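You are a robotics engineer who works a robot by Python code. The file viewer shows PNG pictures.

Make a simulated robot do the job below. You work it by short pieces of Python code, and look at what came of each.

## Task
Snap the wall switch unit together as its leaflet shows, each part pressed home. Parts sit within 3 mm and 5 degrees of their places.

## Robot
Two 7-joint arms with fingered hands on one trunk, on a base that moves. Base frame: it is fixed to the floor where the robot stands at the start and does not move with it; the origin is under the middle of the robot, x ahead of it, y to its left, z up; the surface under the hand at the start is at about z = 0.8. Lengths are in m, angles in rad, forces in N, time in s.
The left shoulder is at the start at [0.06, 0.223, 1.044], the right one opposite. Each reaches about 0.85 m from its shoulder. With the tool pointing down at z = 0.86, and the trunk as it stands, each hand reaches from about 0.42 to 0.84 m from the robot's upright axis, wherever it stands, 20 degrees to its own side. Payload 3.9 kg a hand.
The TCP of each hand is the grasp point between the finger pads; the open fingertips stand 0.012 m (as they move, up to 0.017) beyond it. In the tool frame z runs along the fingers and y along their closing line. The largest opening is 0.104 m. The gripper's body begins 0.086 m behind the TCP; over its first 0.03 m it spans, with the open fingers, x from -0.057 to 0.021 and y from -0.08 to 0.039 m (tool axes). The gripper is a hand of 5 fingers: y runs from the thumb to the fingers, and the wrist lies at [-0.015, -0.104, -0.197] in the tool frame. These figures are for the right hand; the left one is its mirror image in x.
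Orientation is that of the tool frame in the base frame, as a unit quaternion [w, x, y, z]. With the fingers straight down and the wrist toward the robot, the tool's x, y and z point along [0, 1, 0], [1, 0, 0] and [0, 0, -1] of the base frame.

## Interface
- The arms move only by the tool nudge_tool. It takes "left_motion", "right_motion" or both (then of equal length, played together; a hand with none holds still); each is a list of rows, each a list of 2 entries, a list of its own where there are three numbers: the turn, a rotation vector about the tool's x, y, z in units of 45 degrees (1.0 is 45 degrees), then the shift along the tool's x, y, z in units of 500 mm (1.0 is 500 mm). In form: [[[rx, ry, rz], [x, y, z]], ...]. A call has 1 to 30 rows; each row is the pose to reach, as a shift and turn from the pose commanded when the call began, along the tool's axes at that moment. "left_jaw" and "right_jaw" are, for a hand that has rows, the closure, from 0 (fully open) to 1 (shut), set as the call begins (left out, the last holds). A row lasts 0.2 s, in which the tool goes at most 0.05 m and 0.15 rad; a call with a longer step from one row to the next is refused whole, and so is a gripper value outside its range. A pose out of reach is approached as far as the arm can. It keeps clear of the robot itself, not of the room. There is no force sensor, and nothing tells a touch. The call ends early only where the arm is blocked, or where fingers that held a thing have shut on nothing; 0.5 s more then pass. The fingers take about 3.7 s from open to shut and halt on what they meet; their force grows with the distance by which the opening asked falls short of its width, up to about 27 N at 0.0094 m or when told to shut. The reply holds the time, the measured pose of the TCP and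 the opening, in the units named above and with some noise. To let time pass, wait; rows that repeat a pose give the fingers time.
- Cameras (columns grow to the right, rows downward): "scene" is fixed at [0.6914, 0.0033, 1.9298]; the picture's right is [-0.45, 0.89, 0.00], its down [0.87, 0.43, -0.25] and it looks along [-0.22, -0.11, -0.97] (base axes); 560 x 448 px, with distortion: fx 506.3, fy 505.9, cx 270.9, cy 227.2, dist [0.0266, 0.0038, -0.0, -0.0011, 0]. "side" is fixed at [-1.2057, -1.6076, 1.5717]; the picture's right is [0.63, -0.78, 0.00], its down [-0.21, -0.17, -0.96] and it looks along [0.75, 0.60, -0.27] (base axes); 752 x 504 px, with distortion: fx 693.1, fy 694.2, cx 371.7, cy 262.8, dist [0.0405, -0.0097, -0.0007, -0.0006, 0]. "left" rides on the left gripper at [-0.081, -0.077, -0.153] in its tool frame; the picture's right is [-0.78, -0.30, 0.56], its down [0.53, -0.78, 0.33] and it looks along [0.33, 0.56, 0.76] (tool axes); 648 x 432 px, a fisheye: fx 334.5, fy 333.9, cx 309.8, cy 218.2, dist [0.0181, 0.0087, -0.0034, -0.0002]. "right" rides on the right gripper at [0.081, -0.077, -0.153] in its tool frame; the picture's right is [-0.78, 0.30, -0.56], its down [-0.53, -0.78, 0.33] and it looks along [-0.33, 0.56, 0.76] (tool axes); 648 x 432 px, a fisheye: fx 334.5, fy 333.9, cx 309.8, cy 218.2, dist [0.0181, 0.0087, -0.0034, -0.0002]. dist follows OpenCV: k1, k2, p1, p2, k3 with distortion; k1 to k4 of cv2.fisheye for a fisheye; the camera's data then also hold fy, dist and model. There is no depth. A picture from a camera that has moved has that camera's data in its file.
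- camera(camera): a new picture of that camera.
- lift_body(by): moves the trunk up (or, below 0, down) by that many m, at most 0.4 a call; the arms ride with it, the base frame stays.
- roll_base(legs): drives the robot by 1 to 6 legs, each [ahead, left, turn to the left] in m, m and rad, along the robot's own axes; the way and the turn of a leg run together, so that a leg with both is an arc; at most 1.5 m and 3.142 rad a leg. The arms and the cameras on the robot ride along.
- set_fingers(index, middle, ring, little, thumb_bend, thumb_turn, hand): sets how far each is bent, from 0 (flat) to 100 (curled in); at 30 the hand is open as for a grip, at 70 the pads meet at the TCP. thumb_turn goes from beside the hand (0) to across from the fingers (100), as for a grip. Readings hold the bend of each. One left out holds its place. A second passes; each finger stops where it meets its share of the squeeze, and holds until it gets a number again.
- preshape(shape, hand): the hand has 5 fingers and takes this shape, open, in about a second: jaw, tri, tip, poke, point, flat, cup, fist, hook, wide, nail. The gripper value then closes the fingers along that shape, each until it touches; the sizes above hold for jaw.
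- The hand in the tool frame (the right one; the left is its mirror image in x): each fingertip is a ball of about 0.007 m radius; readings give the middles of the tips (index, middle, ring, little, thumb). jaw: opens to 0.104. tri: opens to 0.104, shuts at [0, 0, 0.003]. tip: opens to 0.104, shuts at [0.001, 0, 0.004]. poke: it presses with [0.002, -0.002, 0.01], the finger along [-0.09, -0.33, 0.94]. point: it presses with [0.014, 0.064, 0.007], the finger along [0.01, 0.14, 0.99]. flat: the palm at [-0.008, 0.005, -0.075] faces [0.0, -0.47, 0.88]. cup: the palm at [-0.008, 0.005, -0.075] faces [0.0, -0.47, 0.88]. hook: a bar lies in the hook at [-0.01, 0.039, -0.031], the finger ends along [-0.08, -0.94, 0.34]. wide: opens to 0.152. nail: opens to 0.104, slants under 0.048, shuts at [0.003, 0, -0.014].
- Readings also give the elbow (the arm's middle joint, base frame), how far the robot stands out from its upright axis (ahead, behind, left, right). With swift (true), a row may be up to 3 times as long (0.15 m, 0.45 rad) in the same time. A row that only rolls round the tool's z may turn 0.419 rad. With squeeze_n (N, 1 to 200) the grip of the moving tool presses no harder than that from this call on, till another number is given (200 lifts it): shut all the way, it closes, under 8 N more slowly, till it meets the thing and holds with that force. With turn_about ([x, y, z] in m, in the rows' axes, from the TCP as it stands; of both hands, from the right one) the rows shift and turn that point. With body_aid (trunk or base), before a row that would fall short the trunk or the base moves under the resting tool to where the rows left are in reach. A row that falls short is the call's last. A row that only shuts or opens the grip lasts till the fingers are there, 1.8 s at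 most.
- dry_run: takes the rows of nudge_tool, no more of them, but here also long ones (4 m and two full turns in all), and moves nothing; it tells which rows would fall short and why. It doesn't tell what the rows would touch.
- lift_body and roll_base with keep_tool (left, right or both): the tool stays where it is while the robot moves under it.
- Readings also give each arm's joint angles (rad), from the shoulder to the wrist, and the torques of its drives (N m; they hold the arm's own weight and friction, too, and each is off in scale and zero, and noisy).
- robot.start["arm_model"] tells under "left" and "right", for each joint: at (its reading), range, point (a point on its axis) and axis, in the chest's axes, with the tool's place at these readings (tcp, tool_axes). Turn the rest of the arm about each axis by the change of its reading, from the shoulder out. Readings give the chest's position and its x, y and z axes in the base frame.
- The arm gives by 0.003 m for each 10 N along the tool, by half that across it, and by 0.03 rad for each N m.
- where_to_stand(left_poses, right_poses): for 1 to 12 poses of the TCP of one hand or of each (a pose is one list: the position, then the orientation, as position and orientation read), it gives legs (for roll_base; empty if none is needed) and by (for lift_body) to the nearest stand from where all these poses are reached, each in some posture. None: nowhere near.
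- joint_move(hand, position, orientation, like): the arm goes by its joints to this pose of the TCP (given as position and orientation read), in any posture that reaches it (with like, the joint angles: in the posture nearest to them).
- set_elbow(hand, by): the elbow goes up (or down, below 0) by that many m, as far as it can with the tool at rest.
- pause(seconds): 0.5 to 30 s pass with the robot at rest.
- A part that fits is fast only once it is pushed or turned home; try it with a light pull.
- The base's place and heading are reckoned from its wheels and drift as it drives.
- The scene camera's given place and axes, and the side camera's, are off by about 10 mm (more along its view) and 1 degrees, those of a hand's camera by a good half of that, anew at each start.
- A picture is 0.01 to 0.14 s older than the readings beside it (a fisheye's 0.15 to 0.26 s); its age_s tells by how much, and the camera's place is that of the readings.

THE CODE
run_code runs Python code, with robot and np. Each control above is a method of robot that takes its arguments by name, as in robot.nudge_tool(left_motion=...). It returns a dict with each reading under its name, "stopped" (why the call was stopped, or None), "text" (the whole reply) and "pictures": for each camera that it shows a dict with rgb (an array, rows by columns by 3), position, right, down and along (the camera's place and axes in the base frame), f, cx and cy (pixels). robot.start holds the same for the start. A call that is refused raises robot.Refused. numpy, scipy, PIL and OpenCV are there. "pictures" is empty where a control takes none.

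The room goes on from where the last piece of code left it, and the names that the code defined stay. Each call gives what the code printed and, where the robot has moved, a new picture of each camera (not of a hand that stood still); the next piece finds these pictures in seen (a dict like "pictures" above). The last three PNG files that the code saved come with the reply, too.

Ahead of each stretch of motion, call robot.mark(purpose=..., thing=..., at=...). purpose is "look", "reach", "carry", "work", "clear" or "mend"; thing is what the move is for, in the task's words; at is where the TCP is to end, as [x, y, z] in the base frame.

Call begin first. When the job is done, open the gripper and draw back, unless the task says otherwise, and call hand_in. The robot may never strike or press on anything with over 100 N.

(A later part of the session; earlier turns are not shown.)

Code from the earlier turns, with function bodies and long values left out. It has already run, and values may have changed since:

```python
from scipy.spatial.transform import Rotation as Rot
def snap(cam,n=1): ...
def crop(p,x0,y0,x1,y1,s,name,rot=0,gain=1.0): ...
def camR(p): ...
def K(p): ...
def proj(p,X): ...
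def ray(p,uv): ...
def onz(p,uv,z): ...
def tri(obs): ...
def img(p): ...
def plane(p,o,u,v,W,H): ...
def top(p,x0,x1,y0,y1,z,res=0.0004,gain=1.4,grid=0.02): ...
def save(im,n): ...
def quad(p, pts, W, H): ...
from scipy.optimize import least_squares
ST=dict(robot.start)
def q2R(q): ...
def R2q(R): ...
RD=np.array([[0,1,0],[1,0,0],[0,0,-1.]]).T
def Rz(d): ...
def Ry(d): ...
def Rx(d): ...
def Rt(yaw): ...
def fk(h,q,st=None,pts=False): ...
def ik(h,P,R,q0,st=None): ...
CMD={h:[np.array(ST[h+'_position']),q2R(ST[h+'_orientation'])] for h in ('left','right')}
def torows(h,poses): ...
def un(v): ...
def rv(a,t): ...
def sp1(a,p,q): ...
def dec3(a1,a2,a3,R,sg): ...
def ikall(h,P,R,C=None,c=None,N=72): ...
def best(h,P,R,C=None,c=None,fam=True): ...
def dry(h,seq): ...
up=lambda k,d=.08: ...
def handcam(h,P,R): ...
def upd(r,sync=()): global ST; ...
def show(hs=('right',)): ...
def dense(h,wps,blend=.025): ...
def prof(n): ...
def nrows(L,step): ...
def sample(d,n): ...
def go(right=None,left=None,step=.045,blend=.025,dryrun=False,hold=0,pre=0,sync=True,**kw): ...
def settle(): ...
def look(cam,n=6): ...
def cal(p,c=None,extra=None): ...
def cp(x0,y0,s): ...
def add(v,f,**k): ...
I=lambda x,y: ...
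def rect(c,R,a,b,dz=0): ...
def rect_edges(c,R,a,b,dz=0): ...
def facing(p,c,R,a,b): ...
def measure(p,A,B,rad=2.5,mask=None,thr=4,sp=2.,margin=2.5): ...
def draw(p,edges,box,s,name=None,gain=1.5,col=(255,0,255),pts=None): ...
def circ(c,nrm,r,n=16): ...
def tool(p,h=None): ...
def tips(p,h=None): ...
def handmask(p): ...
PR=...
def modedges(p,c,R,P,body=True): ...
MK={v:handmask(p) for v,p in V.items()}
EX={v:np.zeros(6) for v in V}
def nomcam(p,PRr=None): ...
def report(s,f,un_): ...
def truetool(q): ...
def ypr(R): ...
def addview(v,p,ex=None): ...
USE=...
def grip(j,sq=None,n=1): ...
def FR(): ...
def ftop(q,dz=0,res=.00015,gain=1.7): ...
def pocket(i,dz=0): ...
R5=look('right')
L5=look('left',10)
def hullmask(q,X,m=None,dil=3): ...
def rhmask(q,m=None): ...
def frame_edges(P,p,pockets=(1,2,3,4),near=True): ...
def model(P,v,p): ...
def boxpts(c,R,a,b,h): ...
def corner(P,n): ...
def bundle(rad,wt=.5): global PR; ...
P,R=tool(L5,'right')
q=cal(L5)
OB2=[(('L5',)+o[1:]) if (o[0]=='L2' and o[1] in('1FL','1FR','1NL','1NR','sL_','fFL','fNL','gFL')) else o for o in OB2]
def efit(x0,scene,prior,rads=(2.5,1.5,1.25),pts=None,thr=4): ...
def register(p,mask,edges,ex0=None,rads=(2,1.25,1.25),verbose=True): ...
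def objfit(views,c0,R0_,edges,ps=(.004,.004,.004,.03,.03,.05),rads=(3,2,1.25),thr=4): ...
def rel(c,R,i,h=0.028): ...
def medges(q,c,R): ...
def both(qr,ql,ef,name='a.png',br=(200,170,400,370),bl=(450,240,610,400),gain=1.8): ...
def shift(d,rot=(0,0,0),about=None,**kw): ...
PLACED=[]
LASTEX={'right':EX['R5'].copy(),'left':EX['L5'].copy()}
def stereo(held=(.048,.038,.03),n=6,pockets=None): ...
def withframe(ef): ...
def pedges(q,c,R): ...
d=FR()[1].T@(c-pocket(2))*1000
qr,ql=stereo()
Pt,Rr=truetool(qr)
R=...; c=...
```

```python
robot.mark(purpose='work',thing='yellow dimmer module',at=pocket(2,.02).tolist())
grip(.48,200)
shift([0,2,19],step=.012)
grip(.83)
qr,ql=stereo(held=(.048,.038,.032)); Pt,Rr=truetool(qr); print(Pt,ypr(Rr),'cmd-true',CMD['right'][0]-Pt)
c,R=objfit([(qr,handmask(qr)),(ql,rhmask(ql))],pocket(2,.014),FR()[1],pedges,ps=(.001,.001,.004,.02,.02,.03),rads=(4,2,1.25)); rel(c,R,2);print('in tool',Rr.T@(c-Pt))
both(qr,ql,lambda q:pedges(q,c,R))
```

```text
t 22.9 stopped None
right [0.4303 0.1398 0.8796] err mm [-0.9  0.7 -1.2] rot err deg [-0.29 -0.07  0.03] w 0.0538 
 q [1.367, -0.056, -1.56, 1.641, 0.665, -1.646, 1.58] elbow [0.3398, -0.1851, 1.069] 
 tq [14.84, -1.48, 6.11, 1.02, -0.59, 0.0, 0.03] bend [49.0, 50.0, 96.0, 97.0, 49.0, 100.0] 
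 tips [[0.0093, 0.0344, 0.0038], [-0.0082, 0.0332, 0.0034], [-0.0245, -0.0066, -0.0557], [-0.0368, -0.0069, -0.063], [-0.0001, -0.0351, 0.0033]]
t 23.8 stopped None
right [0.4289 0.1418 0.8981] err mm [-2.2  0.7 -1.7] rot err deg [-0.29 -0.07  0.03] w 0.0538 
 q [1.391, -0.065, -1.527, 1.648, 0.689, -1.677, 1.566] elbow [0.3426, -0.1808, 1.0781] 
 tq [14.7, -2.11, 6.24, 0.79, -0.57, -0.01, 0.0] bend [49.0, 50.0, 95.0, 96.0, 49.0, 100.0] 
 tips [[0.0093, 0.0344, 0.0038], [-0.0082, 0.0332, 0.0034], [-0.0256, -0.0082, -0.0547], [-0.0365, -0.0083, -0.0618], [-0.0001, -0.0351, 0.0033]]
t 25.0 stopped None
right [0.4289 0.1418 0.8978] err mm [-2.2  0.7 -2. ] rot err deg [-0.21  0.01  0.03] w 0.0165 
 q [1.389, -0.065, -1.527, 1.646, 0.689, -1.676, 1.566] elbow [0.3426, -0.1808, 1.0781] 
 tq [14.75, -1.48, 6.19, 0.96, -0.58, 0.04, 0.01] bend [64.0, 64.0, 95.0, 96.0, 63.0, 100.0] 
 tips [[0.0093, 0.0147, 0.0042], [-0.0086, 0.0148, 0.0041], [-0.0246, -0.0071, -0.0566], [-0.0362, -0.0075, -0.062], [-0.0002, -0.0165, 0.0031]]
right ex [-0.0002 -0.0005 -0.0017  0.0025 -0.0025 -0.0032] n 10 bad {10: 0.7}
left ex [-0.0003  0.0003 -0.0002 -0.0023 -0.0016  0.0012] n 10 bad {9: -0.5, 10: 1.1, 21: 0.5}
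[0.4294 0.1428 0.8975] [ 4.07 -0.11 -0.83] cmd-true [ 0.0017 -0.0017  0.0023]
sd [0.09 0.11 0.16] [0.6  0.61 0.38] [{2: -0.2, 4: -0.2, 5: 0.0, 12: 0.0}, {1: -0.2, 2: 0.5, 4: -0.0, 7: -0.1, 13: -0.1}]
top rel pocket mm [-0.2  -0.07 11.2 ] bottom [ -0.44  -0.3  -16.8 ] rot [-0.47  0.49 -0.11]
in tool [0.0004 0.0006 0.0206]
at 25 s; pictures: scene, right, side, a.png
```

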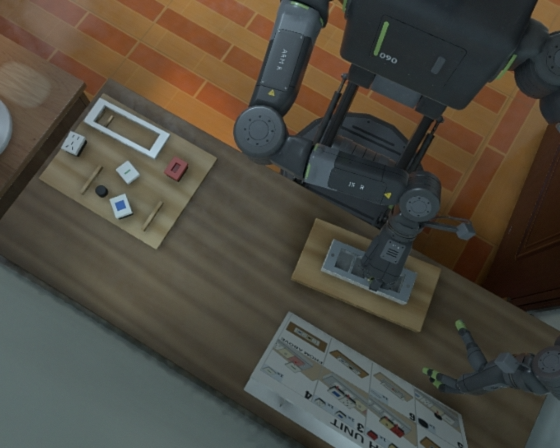

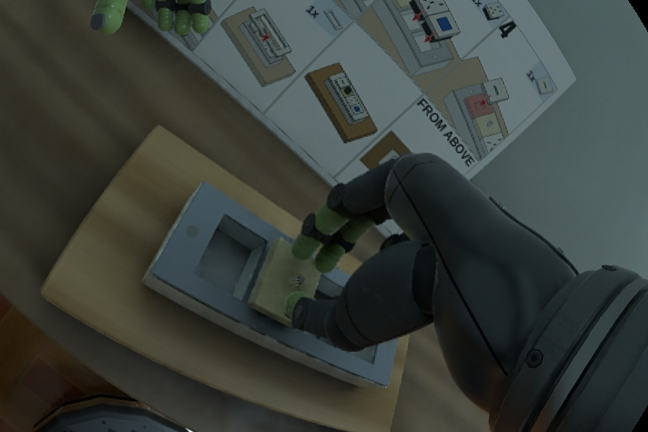

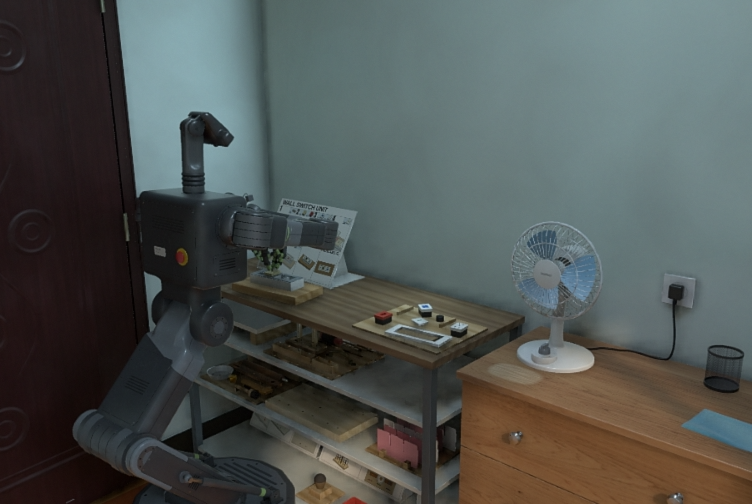

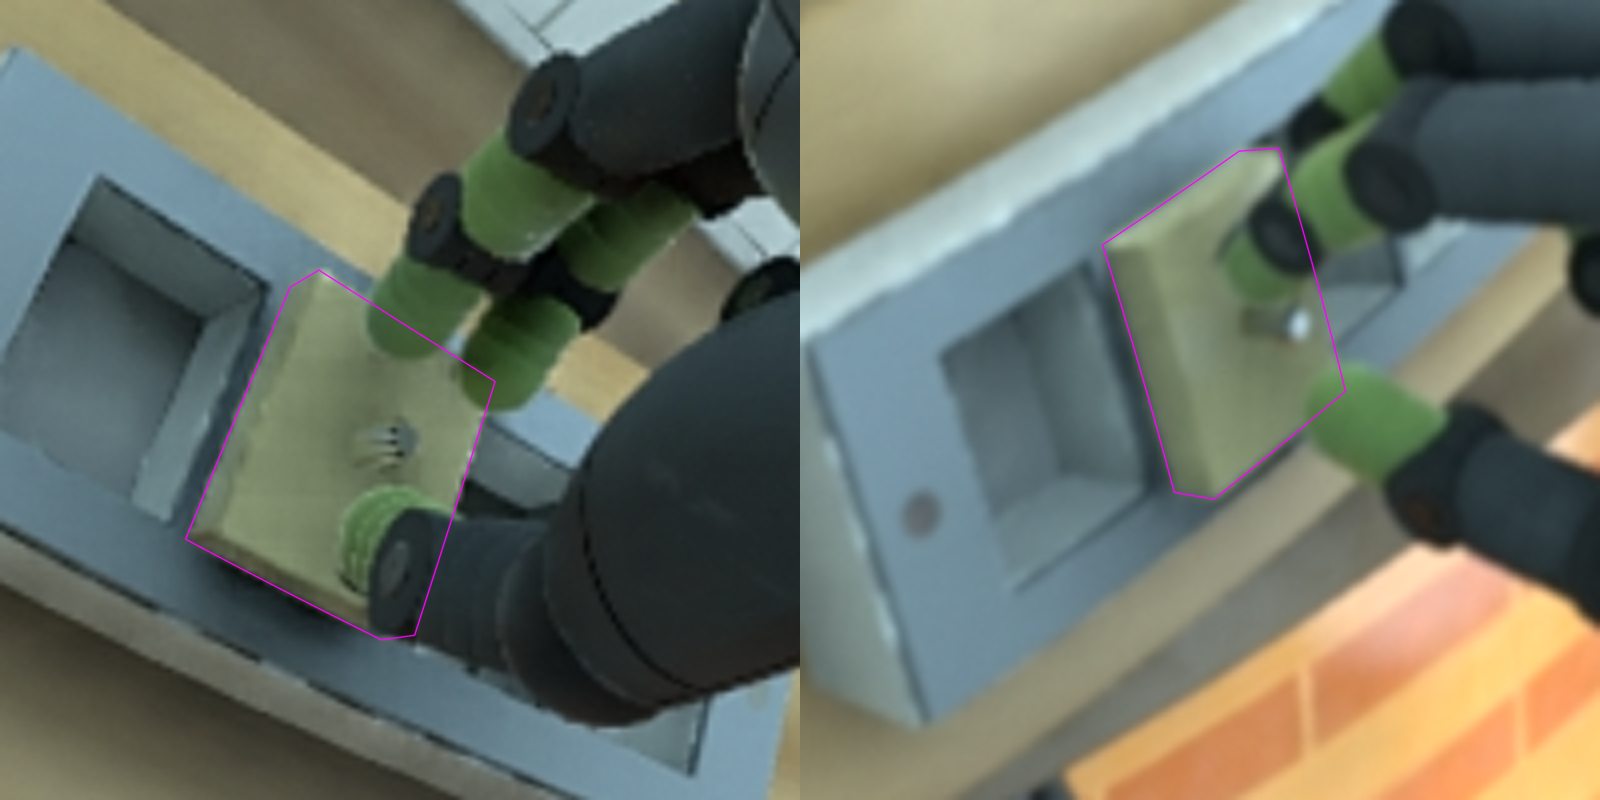

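```python
def jac():
    q=np.array(ST['right_joint angles']); P=fk('right',q)[0]
    return np.stack([(fk('right',q+np.eye(7)[i]*1e-5)[0]-P)/1e-5 for i in range(7)],1)
def force(t0):
    w=1/np.array([.5,.5,.25,.25,.07,.07,.04]); d=np.array(ST['right_joint torques'])-t0
    return np.linalg.lstsq(jac().T*w[:,None],d*w,rcond=None)[0].round(1)
def tq(): return np.array(ST['right_joint torques'])
def seat(i,h=.010,ef=None):
    global qr,ql,Pt,Rr,c,R
    ef=ef or pedges
    qr,ql=stereo(held=(.048,.038,.032)); Pt,Rr=truetool(qr); print(Pt,ypr(Rr),'cmd-true',CMD['right'][0]-Pt)
    c,R=objfit([(qr,handmask(qr)),(ql,rhmask(ql))],pocket(i,h),FR()[1],ef,ps=(.001,.001,.004,.02,.02,.03),rads=(3,2,1.25)); rel(c,R,i);print('in tool',Rr.T@(c-Pt))
    both(qr,ql,lambda q:ef(q,c,R),bl=(450,220,620,390))
t0=tq()
shift([0,0,-19],step=.004); settle(); print('force',force(t0))
seat(2)
```

```text
t 27.1 stopped None
right [0.4296 0.1414 0.8879] err mm [-1.5  0.3  7.1] rot err deg [ 0.12 -0.14  0.11] w 0.0197 
 q [1.37, -0.063, -1.536, 1.634, 0.668, -1.656, 1.566] elbow [0.3421, -0.1824, 1.0692] 
 tq [7.67, 0.04, 0.48, -0.44, 0.67, 0.25, -0.02] bend [64.0, 64.0, 95.0, 96.0, 62.0, 100.0] 
 tips [[0.0093, 0.0147, 0.0042], [-0.0078, 0.0158, 0.004], [-0.0251, -0.0069, -0.0552], [-0.0362, -0.0075, -0.062], [-0.0011, -0.0175, 0.0018]]
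force [  4.8   1.5 -17. ]
right ex [-0.0003 -0.0009 -0.0001  0.0047  0.0003  0.0005] n 11 bad {3: 0.5}
left ex [-0.0008 -0.0008  0.0002 -0.0018 -0.0011 -0.0002] n 9 bad {9: -0.6, 21: 1.2}
[0.4291 0.1435 0.8894] [ 4.04 -0.22 -0.42] cmd-true [ 0.002  -0.0024 -0.0086]
sd [0.09 0.12 0.17] [0.59 0.65 0.4 ] [{2: -0.2, 4: -0.2, 5: 0.0, 12: 0.1}, {1: -0.1, 2: -0.0, 4: -0.1, 7: -0.1, 13: -0.1}]
top rel pocket mm [ 0.02 -0.09  9.84] bottom [ -0.23  -0.44 -18.15] rot [-0.72  0.51 -0.16]
in tool [-0.0005  0.0011  0.0139]
at 28 s; pictures: scene, right, side, a.png
```

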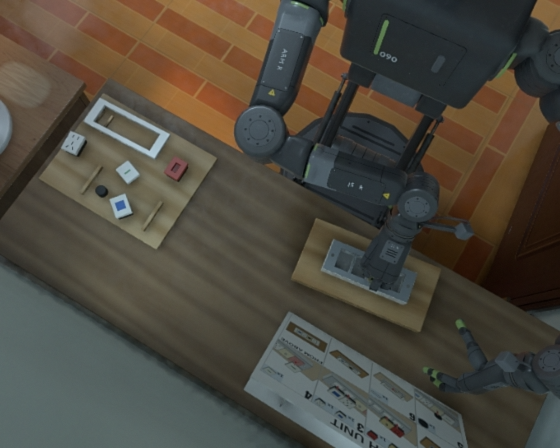

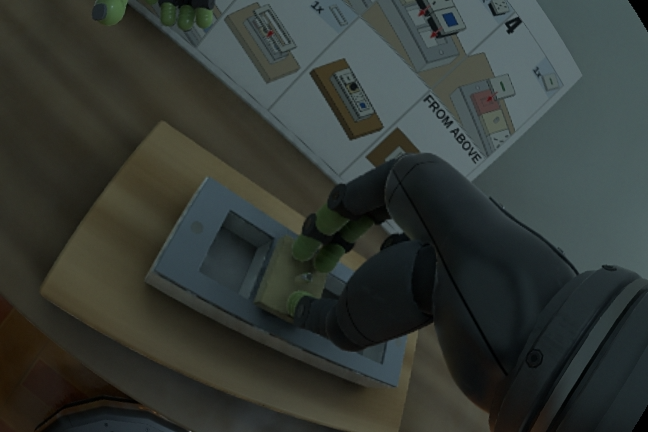

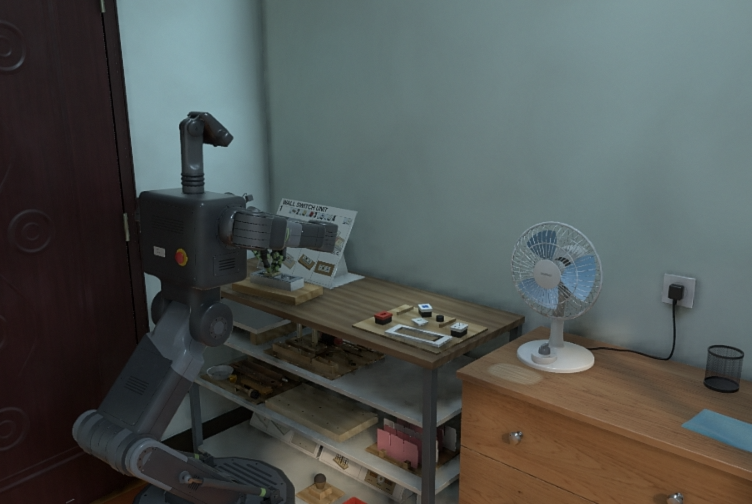

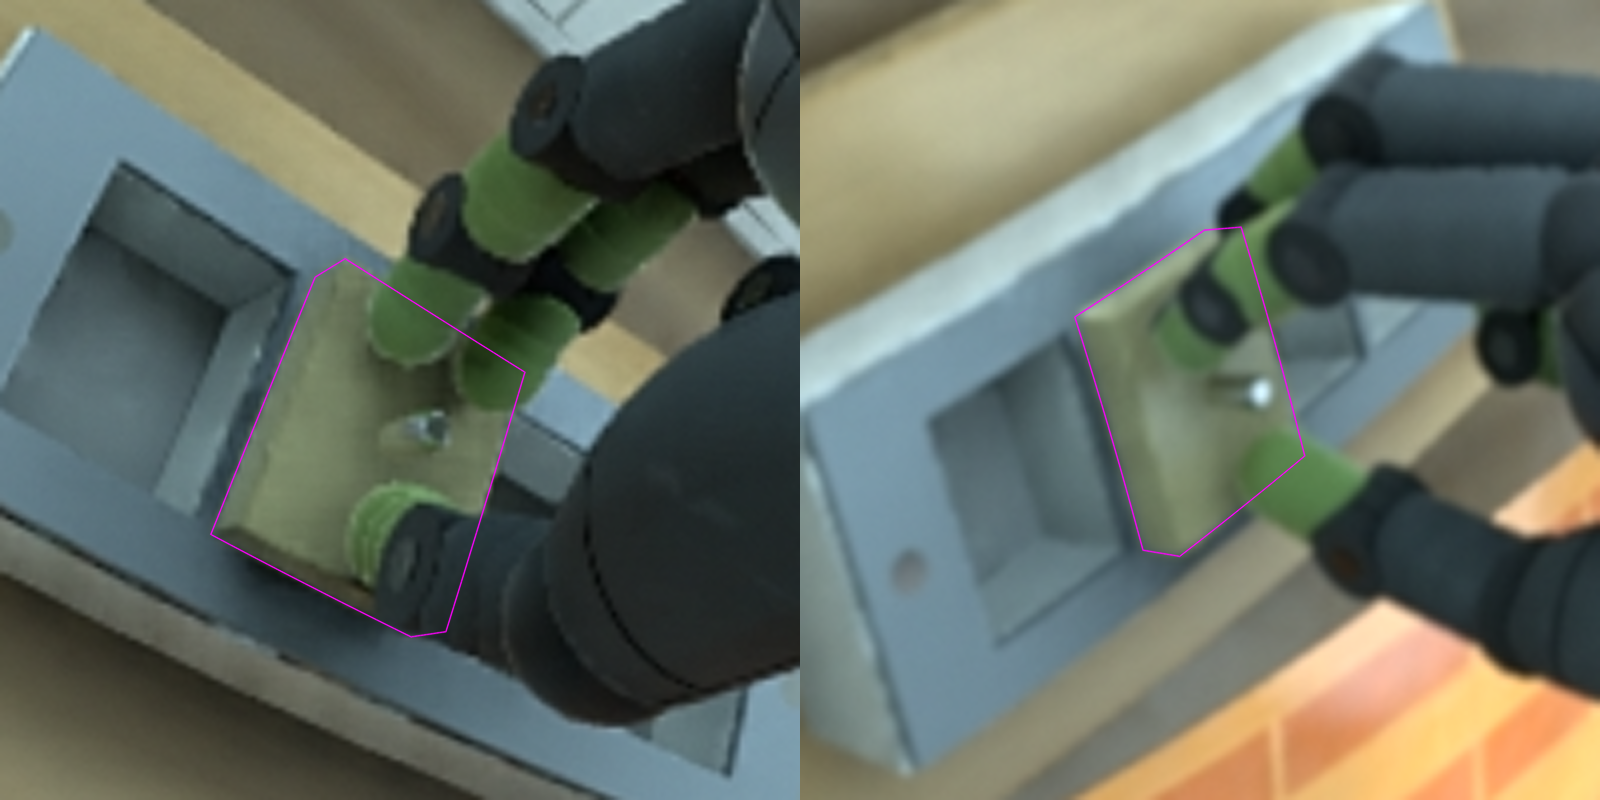

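```python
shift([0,0,14],step=.01)
grip(.47)
shift([0,-1,-13],step=.008)
grip(1,3,n=2)
settle()
seat(2); t0=tq()
```

```text
t 28.6 stopped None
right [0.4285 0.1401 0.8936] err mm [-2.6 -1.  -1.2] rot err deg [-0.13 -0.06  0.19] w 0.0165 
 q [1.391, -0.059, -1.541, 1.651, 0.689, -1.669, 1.576] elbow [0.3435, -0.1812, 1.078] 
 tq [14.93, -1.81, 6.0, 1.11, -0.67, -0.05, 0.04] bend [63.0, 63.0, 96.0, 97.0, 64.0, 100.0] 
 tips [[0.0088, 0.0154, 0.0041], [-0.008, 0.016, 0.0045], [-0.0257, -0.0084, -0.057], [-0.0363, -0.0089, -0.0634], [0.0004, -0.0175, 0.003]]
t 29.5 stopped None
right [0.4286 0.1404 0.8938] err mm [-2.5 -0.7 -1. ] rot err deg [-0.13 -0.06  0.19] w 0.0523 
 q [1.391, -0.061, -1.541, 1.649, 0.689, -1.669, 1.576] elbow [0.3446, -0.1809, 1.0773] 
 tq [14.36, -1.96, 6.12, 1.04, -0.59, 0.0, 0.02] bend [49.0, 49.0, 95.0, 96.0, 50.0, 100.0] 
 tips [[0.0088, 0.034, 0.0038], [-0.0076, 0.0345, 0.0035], [-0.0246, -0.0076, -0.0555], [-0.0361, -0.0086, -0.0614], [0.0006, -0.0351, 0.0025]]
t 30.3 stopped None
right [0.4289 0.1398 0.8799] err mm [-2.3 -0.3 -1.9] rot err deg [-0.21 -0.15  0.19] w 0.0524 
 q [1.37, -0.058, -1.559, 1.642, 0.668, -1.651, 1.581] elbow [0.3416, -0.1845, 1.067] 
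 tq [14.59, -1.24, 6.24, 1.2, -0.66, 0.05, 0.05] bend [49.0, 49.0, 95.0, 96.0, 50.0, 100.0] 
 tips [[0.0088, 0.034, 0.0038], [-0.0076, 0.0345, 0.0035], [-0.0246, -0.0076, -0.0555], [-0.0361, -0.0086, -0.0614], [0.0006, -0.0351, 0.0025]]
t 31.4 stopped None
right [0.4289 0.1411 0.879 ] err mm [-2.3  1.  -2.8] rot err deg [-0.13 -0.06  0.19] w 0.0423 
 q [1.37, -0.058, -1.559, 1.644, 0.668, -1.651, 1.581] elbow [0.3416, -0.1845, 1.067] 
 tq [14.64, -2.01, 6.09, 1.35, -0.45, 0.08, 0.04] bend [52.0, 52.0, 98.0, 99.0, 55.0, 100.0] 
 tips [[0.0091, 0.0304, 0.0037], [-0.0088, 0.0295, 0.0044], [-0.0251, -0.0064, -0.0598], [-0.0358, -0.0083, -0.0656], [0.0006, -0.0298, 0.0033]]
right ex [-0.0003  0.0005 -0.0007  0.0019  0.0001 -0.0019] n 12 bad {}
left ex [-0.0002 -0.     -0.0004 -0.0017  0.0004 -0.0016] n 10 bad {1: 0.5, 17: -0.5}
[0.4289 0.1412 0.8803] [ 3.95 -0.12 -0.87] cmd-true [ 0.0023 -0.001   0.0016]
sd [0.11 0.11 0.19] [0.56 0.55 0.31] [{2: -0.2, 4: 0.0, 5: -0.1, 12: -0.2}, {1: -0.1, 2: 0.2, 4: 0.0, 13: -0.2}]
top rel pocket mm [0.07 0.01 9.96] bottom [  0.15  -0.24 -18.04] rot [-0.51 -0.16  0.4 ]
in tool [0.0019 0.0015 0.0046]
at 32 s; pictures: scene, right, side, a.png
```

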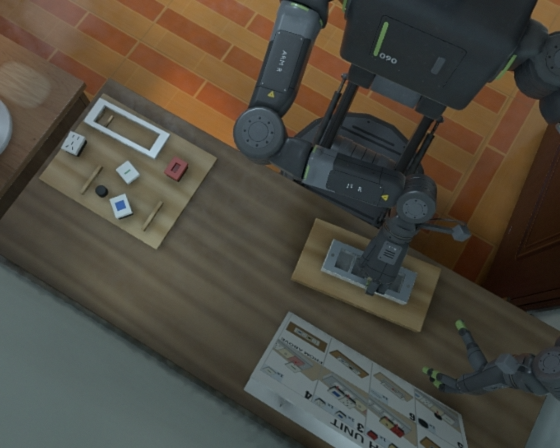

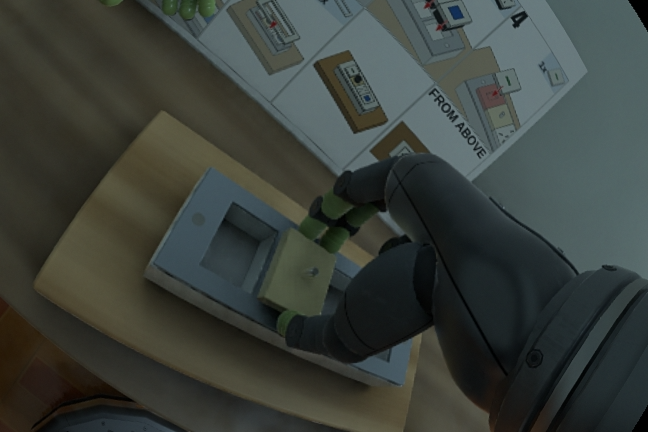

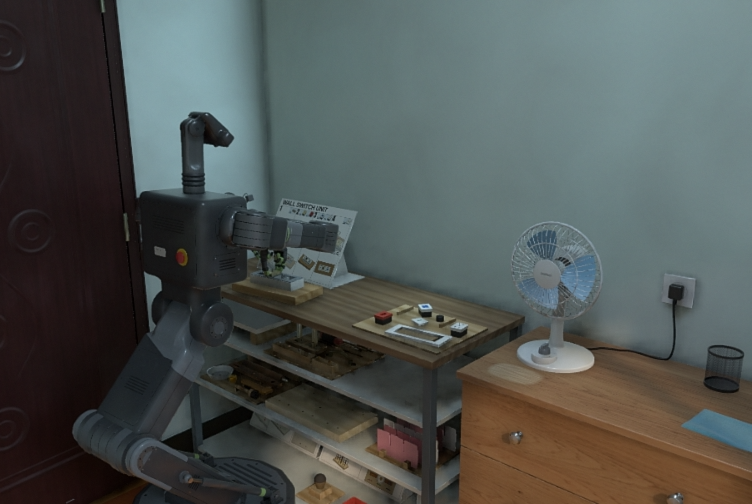

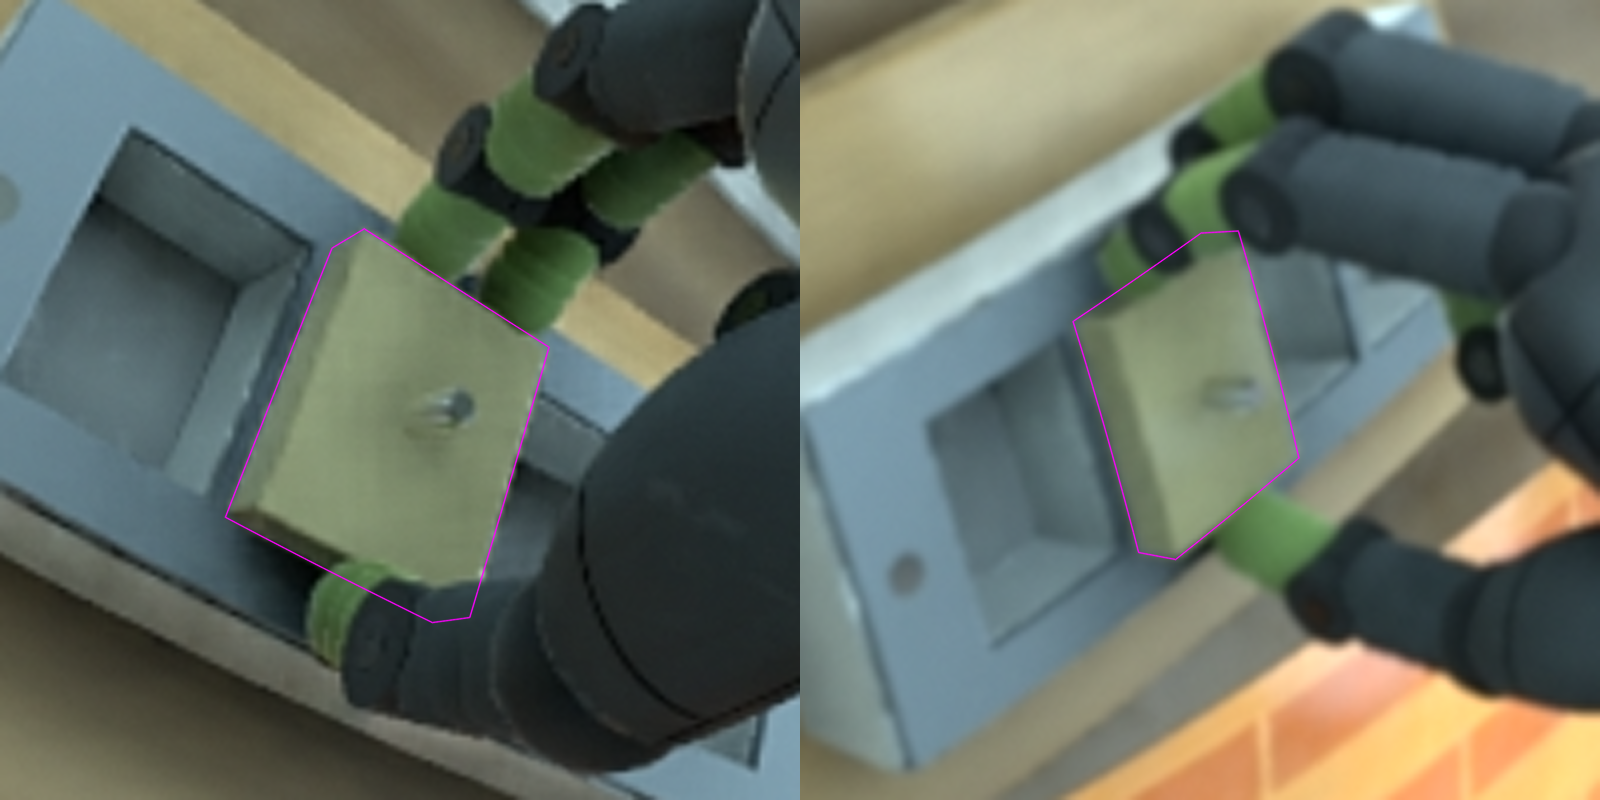

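```python
shift([0,0,3],step=.002,hold=2); print('force',force(t0))
seat(2)
```

```text
t 32.8 stopped None
right [0.429  0.1394 0.8801] err mm [-2.2 -0.7 -4.7] rot err deg [-0.21  0.02  0.19] w 0.0417 
 q [1.372, -0.059, -1.555, 1.642, 0.67, -1.653, 1.58] elbow [0.3406, -0.184, 1.0713] 
 tq [15.99, -3.27, 7.21, 1.43, -0.77, 0.16, 0.06] bend [52.0, 52.0, 98.0, 99.0, 55.0, 100.0] 
 tips [[0.0085, 0.0286, 0.0038], [-0.0088, 0.0295, 0.0044], [-0.0247, -0.0064, -0.0598], [-0.036, -0.0069, -0.0653], [0.0006, -0.0298, 0.0033]]
force [-0.5  0.2  3.6]
right ex [-0.0005 -0.0006 -0.0009  0.0029 -0.0012 -0.0031] n 12 bad {}
left ex [-0.0002 -0.0004 -0.0004 -0.0023  0.0002 -0.0006] n 9 bad {}
[0.4291 0.1413 0.881 ] [ 3.96 -0.07 -0.93] cmd-true [ 0.002  -0.0012  0.0038]
sd [0.11 0.1  0.17] [0.51 0.55 0.3 ] [{2: -0.1, 4: -0.1, 5: -0.1, 12: -0.0}, {1: -0.2, 2: 0.1, 4: -0.0, 13: -0.3}]
top rel pocket mm [ 0.13  0.08 10.18] bottom [  0.22  -0.05 -17.82] rot [-0.27 -0.18  0.58]
in tool [0.0018 0.0013 0.0051]
at 33 s; pictures: scene, side, a.png
```

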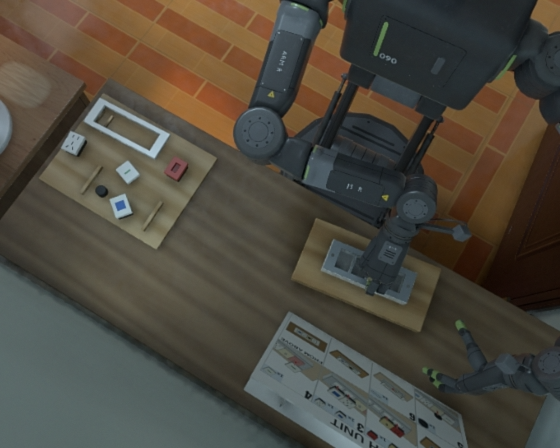

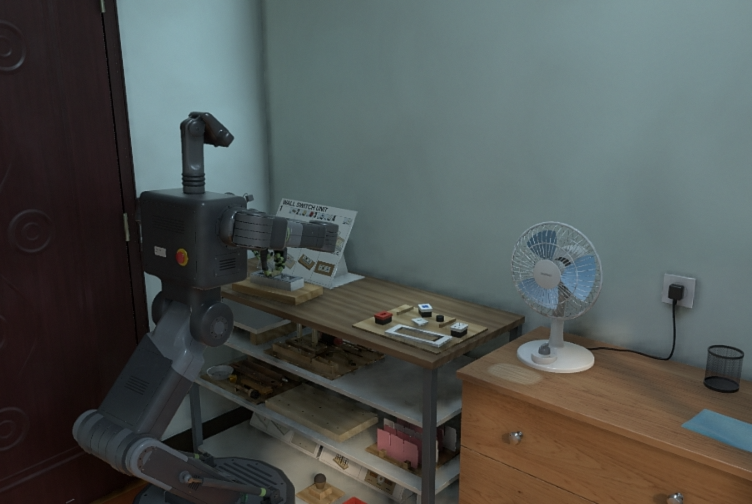

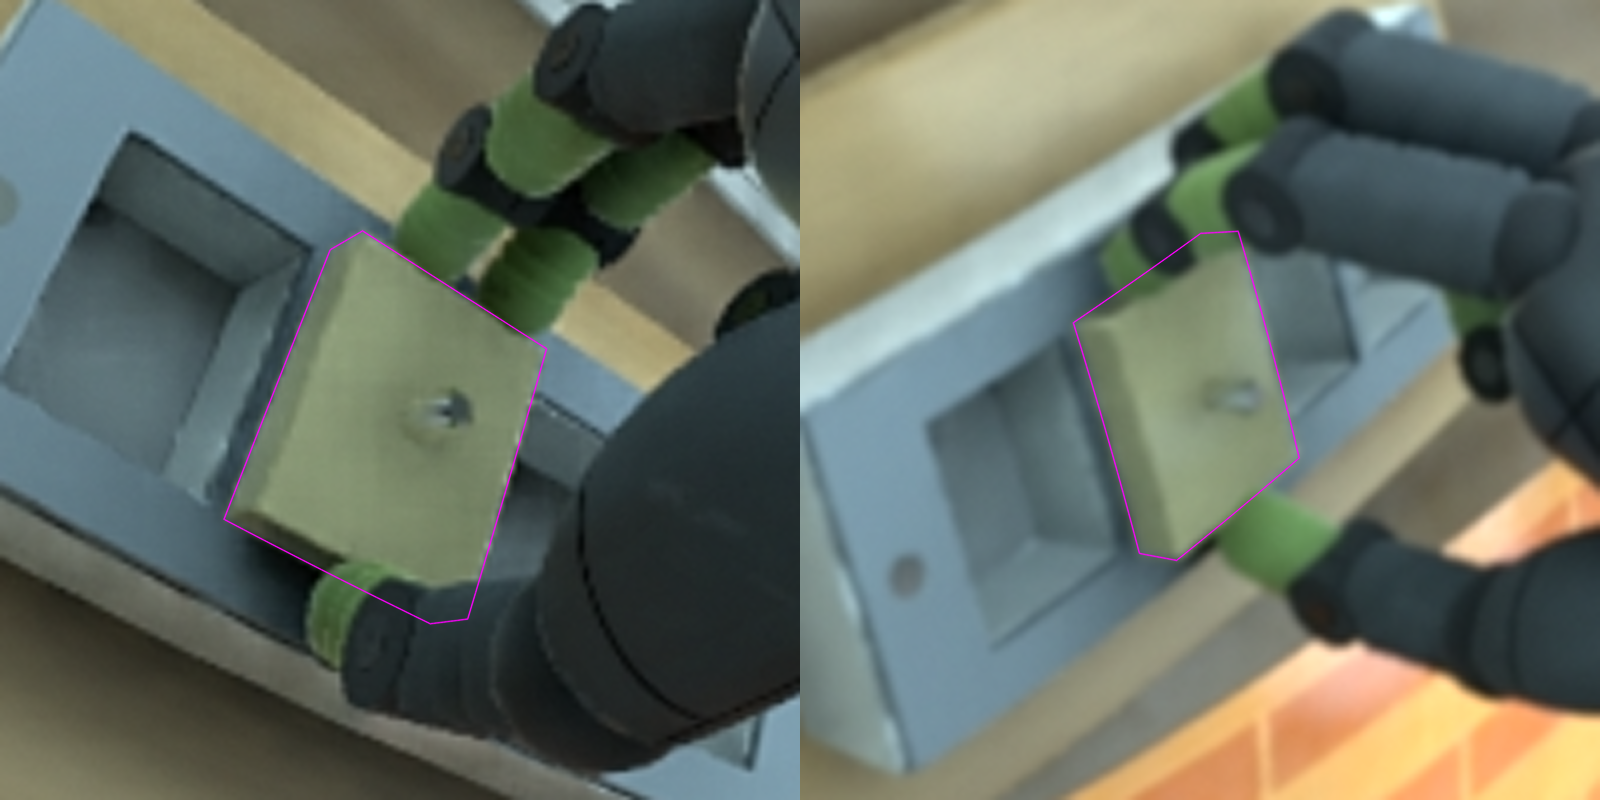

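```python
T_=Pt+np.array(ST['right_fingertips'])@Rr.T
both(qr,ql,lambda q:(lambda E:(E,[True]*len(E)))(sum([circ(T_[i],T_[i]-q['position'],.007) for i in(0,1,4)],[])),'b.png',bl=(450,220,620,390))
PLACED.append((2,.010))
robot.mark(purpose='clear',thing='yellow dimmer module',at=pocket(2,.06).tolist())
grip(.42,200)
red=np.array([PR['rx'],PR['ry'],PR['zt']])
robot.mark(purpose='reach',thing='red switch module',at=red.tolist())
P0=CMD['right'][0].copy()
wp=[(P0+[0,0,.045],CMD['right'][1]),([.45,-.15,.925],0),(red+[0,0,.075],PR['ra']),(red+[0,0,.03],PR['ra'])]
_=go(right=wp,dryrun=True,blend=.012)
go(right=wp,blend=.012,step=.04,sync=False); settle()
def tray_edges(keys):
    def g(q):
        USE_=dict(USE)
        for k in USE: USE[k].discard('X')
        for k in keys: USE[k].add('X')
        return model(PR,'X',q)
    return g
p=look('right'); R6=p; q=register(p,handmask(p),tray_edges('rbt'),rads=(3,2,1.25)); Pt,Rr=truetool(q); print(Pt,ypr(Rr),'cmd-true',CMD['right'][0]-Pt,'in tool',Rr.T@(red-Pt))
E,U=tray_edges('rbt')(q); draw(q,[e for e,u in zip(E,U) if u],(100,100,500,432),3.4,'a.png');
```

```text
t 34.1 stopped None
right [0.4288 0.14   0.8821] err mm [-2.4 -0.1 -2.7] rot err deg [-0.13 -0.06  0.19] w 0.0621 
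 q [1.374, -0.059, -1.555, 1.642, 0.672, -1.653, 1.58] elbow [0.3428, -0.1828, 1.0685] 
 tq [14.48, -0.98, 6.25, 0.93, -0.62, 0.03, 0.01] bend [46.0, 46.0, 96.0, 97.0, 45.0, 100.0] 
 tips [[0.0091, 0.0368, 0.0032], [-0.0082, 0.038, 0.0045], [-0.0245, -0.0069, -0.0556], [-0.0371, -0.0083, -0.0629], [-0.0003, -0.0377, 0.0033]]
17 every row is in reach
right fingertips at the last pose, as now bent (base frame): [[0.445, -0.365, 0.863], [0.445, -0.382, 0.863], [0.399, -0.396, 0.923], [0.398, -0.408, 0.929], [0.37, -0.37, 0.864]]
t 39.1 stopped None
right [ 0.4077 -0.3735  0.8676] err mm [-1.1 -1.8  0.6] rot err deg [-0.25 -0.07  0.24] w 0.0625 
 q [1.223, 1.515, -1.473, 2.173, 0.833, -0.901, 0.981] elbow [0.0597, -0.5496, 1.141] 
 tq [6.63, 6.19, 6.06, 0.48, -0.46, 0.27, 0.06] bend [46.0, 46.0, 95.0, 96.0, 45.0, 100.0] 
 tips [[0.0091, 0.0368, 0.0032], [-0.0082, 0.038, 0.0045], [-0.0255, -0.0066, -0.0553], [-0.0366, -0.0074, -0.0613], [-0.0003, -0.0377, 0.0033]]
right ex [ 0.0005 -0.0012 -0.0018 -0.0014  0.0008  0.0016] n 7 bad {}
[ 0.408  -0.3712  0.8675] [-3.35  0.06 -0.29] cmd-true [ 0.0008 -0.0006 -0.0004] in tool [-0.0004  0.0008  0.0304]
at 40 s; pictures: scene, right, side, b.png, a.png
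```

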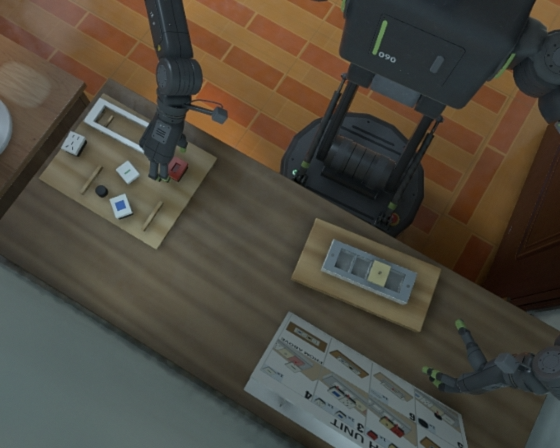

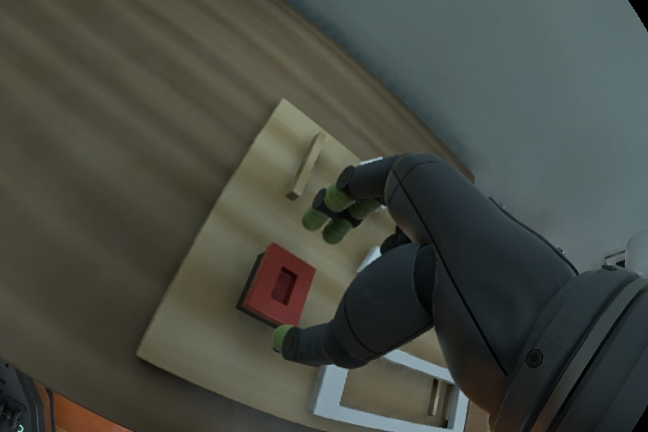

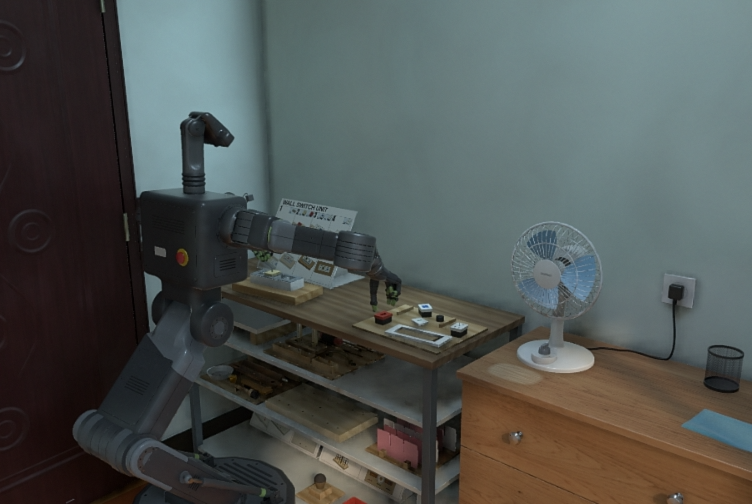

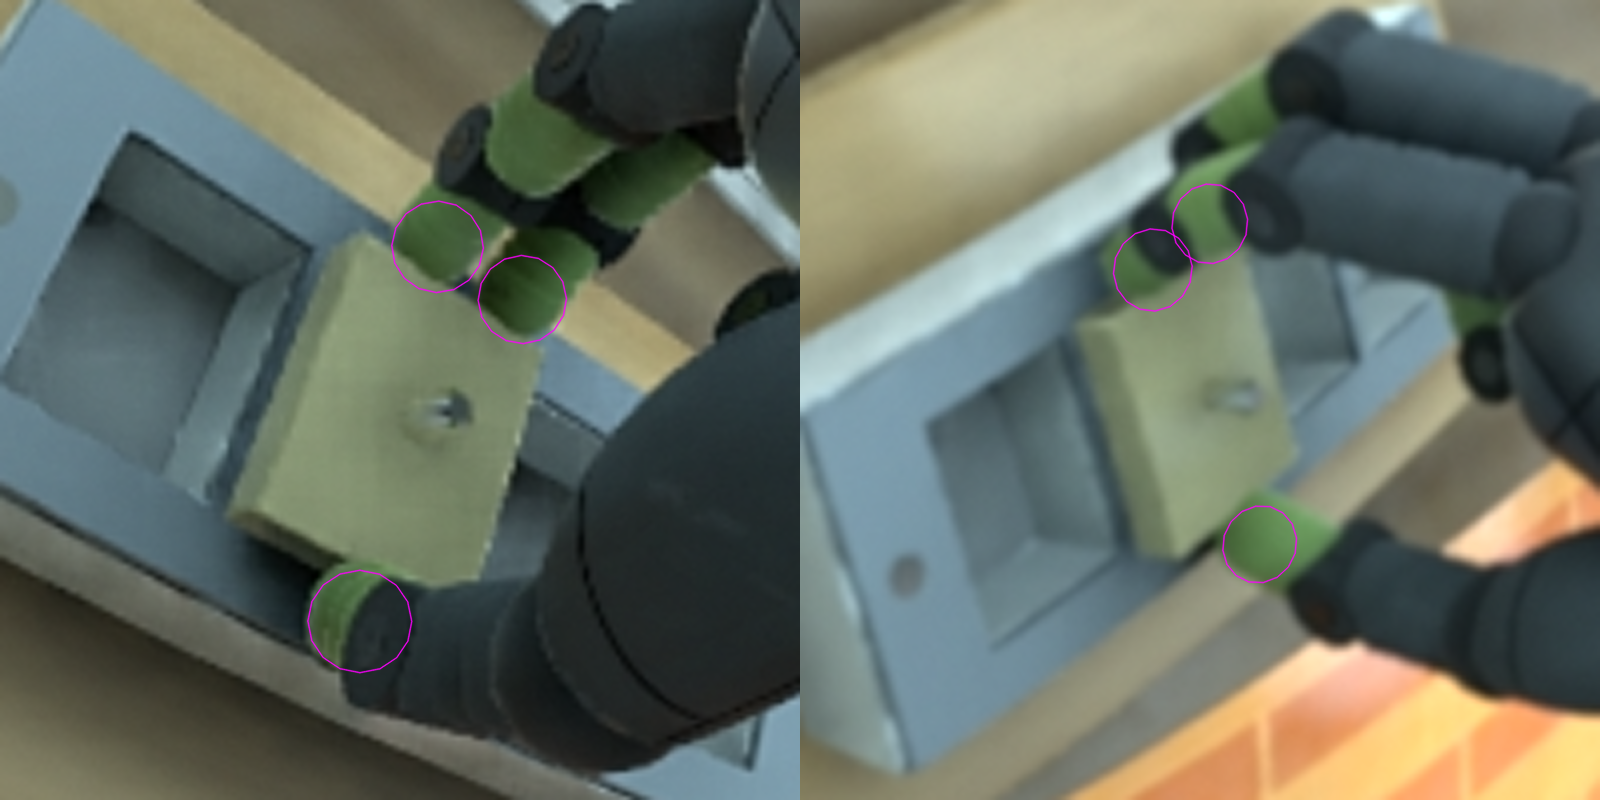

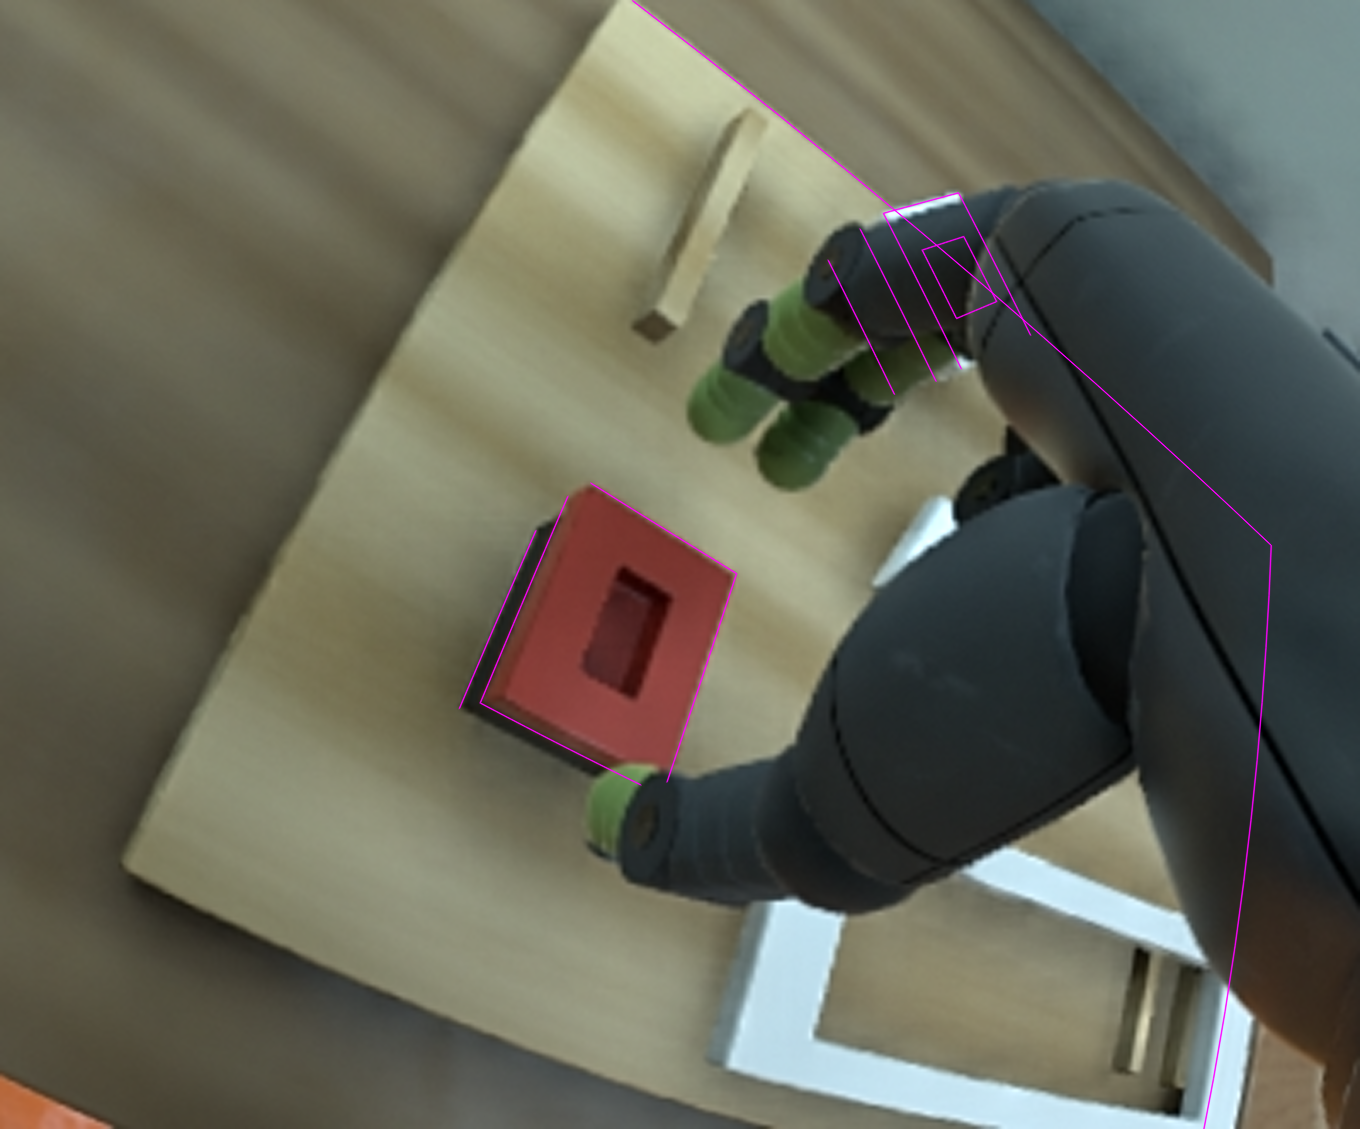

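```python
OFF=CMD['right'][0]-Pt
go(right=[(red+OFF+[0,0,.001],PR['ra'])],step=.012,sync=False)
grip(1,15)
R7=look('right')
robot.mark(purpose='carry',thing='red switch module',at=pocket(1,.015).tolist())
OFFF=np.array([.0013,-.0008,.0022])
RP=Rz(4.1)@Rx(-.2)@RD
P0=CMD['right'][0].copy()
wp=[(P0+[0,0,.065],PR['ra']),([.48,-.27,.93],0),(pocket(1,.07)+[0,-.02,0],RP),(pocket(1,.043)+OFFF+[0,.001,0],RP)]
_=go(right=wp,dryrun=True,blend=.015)
crop(R7,180,150,460,400,4,'a.png',0,1.6)
```

```text
t 40.7 stopped None
right [ 0.4093 -0.3732  0.8387] err mm [-0.2 -0.9  1.1] rot err deg [-0.25 -0.07  0.24] w 0.0625 
 q [1.164, 1.485, -1.506, 2.135, 0.737, -0.843, 1.042] elbow [0.0695, -0.5487, 1.1327] 
 tq [7.02, 7.55, 5.89, 0.8, -0.46, 0.35, 0.06] bend [46.0, 46.0, 95.0, 96.0, 45.0, 100.0] 
 tips [[0.0091, 0.0368, 0.0032], [-0.0082, 0.038, 0.0045], [-0.0255, -0.0066, -0.0553], [-0.0366, -0.0074, -0.0613], [-0.0003, -0.0377, 0.0033]]
t 42.4 stopped None
right [ 0.4092 -0.3733  0.8387] err mm [-0.3 -1.   1.1] rot err deg [-0.25 -0.07  0.24] w 0.0385 
 q [1.164, 1.485, -1.506, 2.135, 0.737, -0.843, 1.042] elbow [0.0695, -0.5487, 1.1327] 
 tq [7.32, 7.52, 6.05, 0.71, -0.42, 0.33, 0.05] bend [56.0, 57.0, 99.0, 100.0, 54.0, 100.0] 
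 tips [[0.0093, 0.0255, 0.004], [-0.0086, 0.0243, 0.0042], [-0.0249, -0.0075, -0.0612], [-0.0359, -0.0073, -0.0669], [-0.0002, -0.0317, 0.0025]]
18 every row is in reach
right fingertips at the last pose, as now bent (base frame): [[0.451, 0.192, 0.904], [0.451, 0.174, 0.904], [0.422, 0.156, 0.969], [0.422, 0.145, 0.975], [0.395, 0.179, 0.905]]
at 42 s; pictures: scene, right, side, a.png
```

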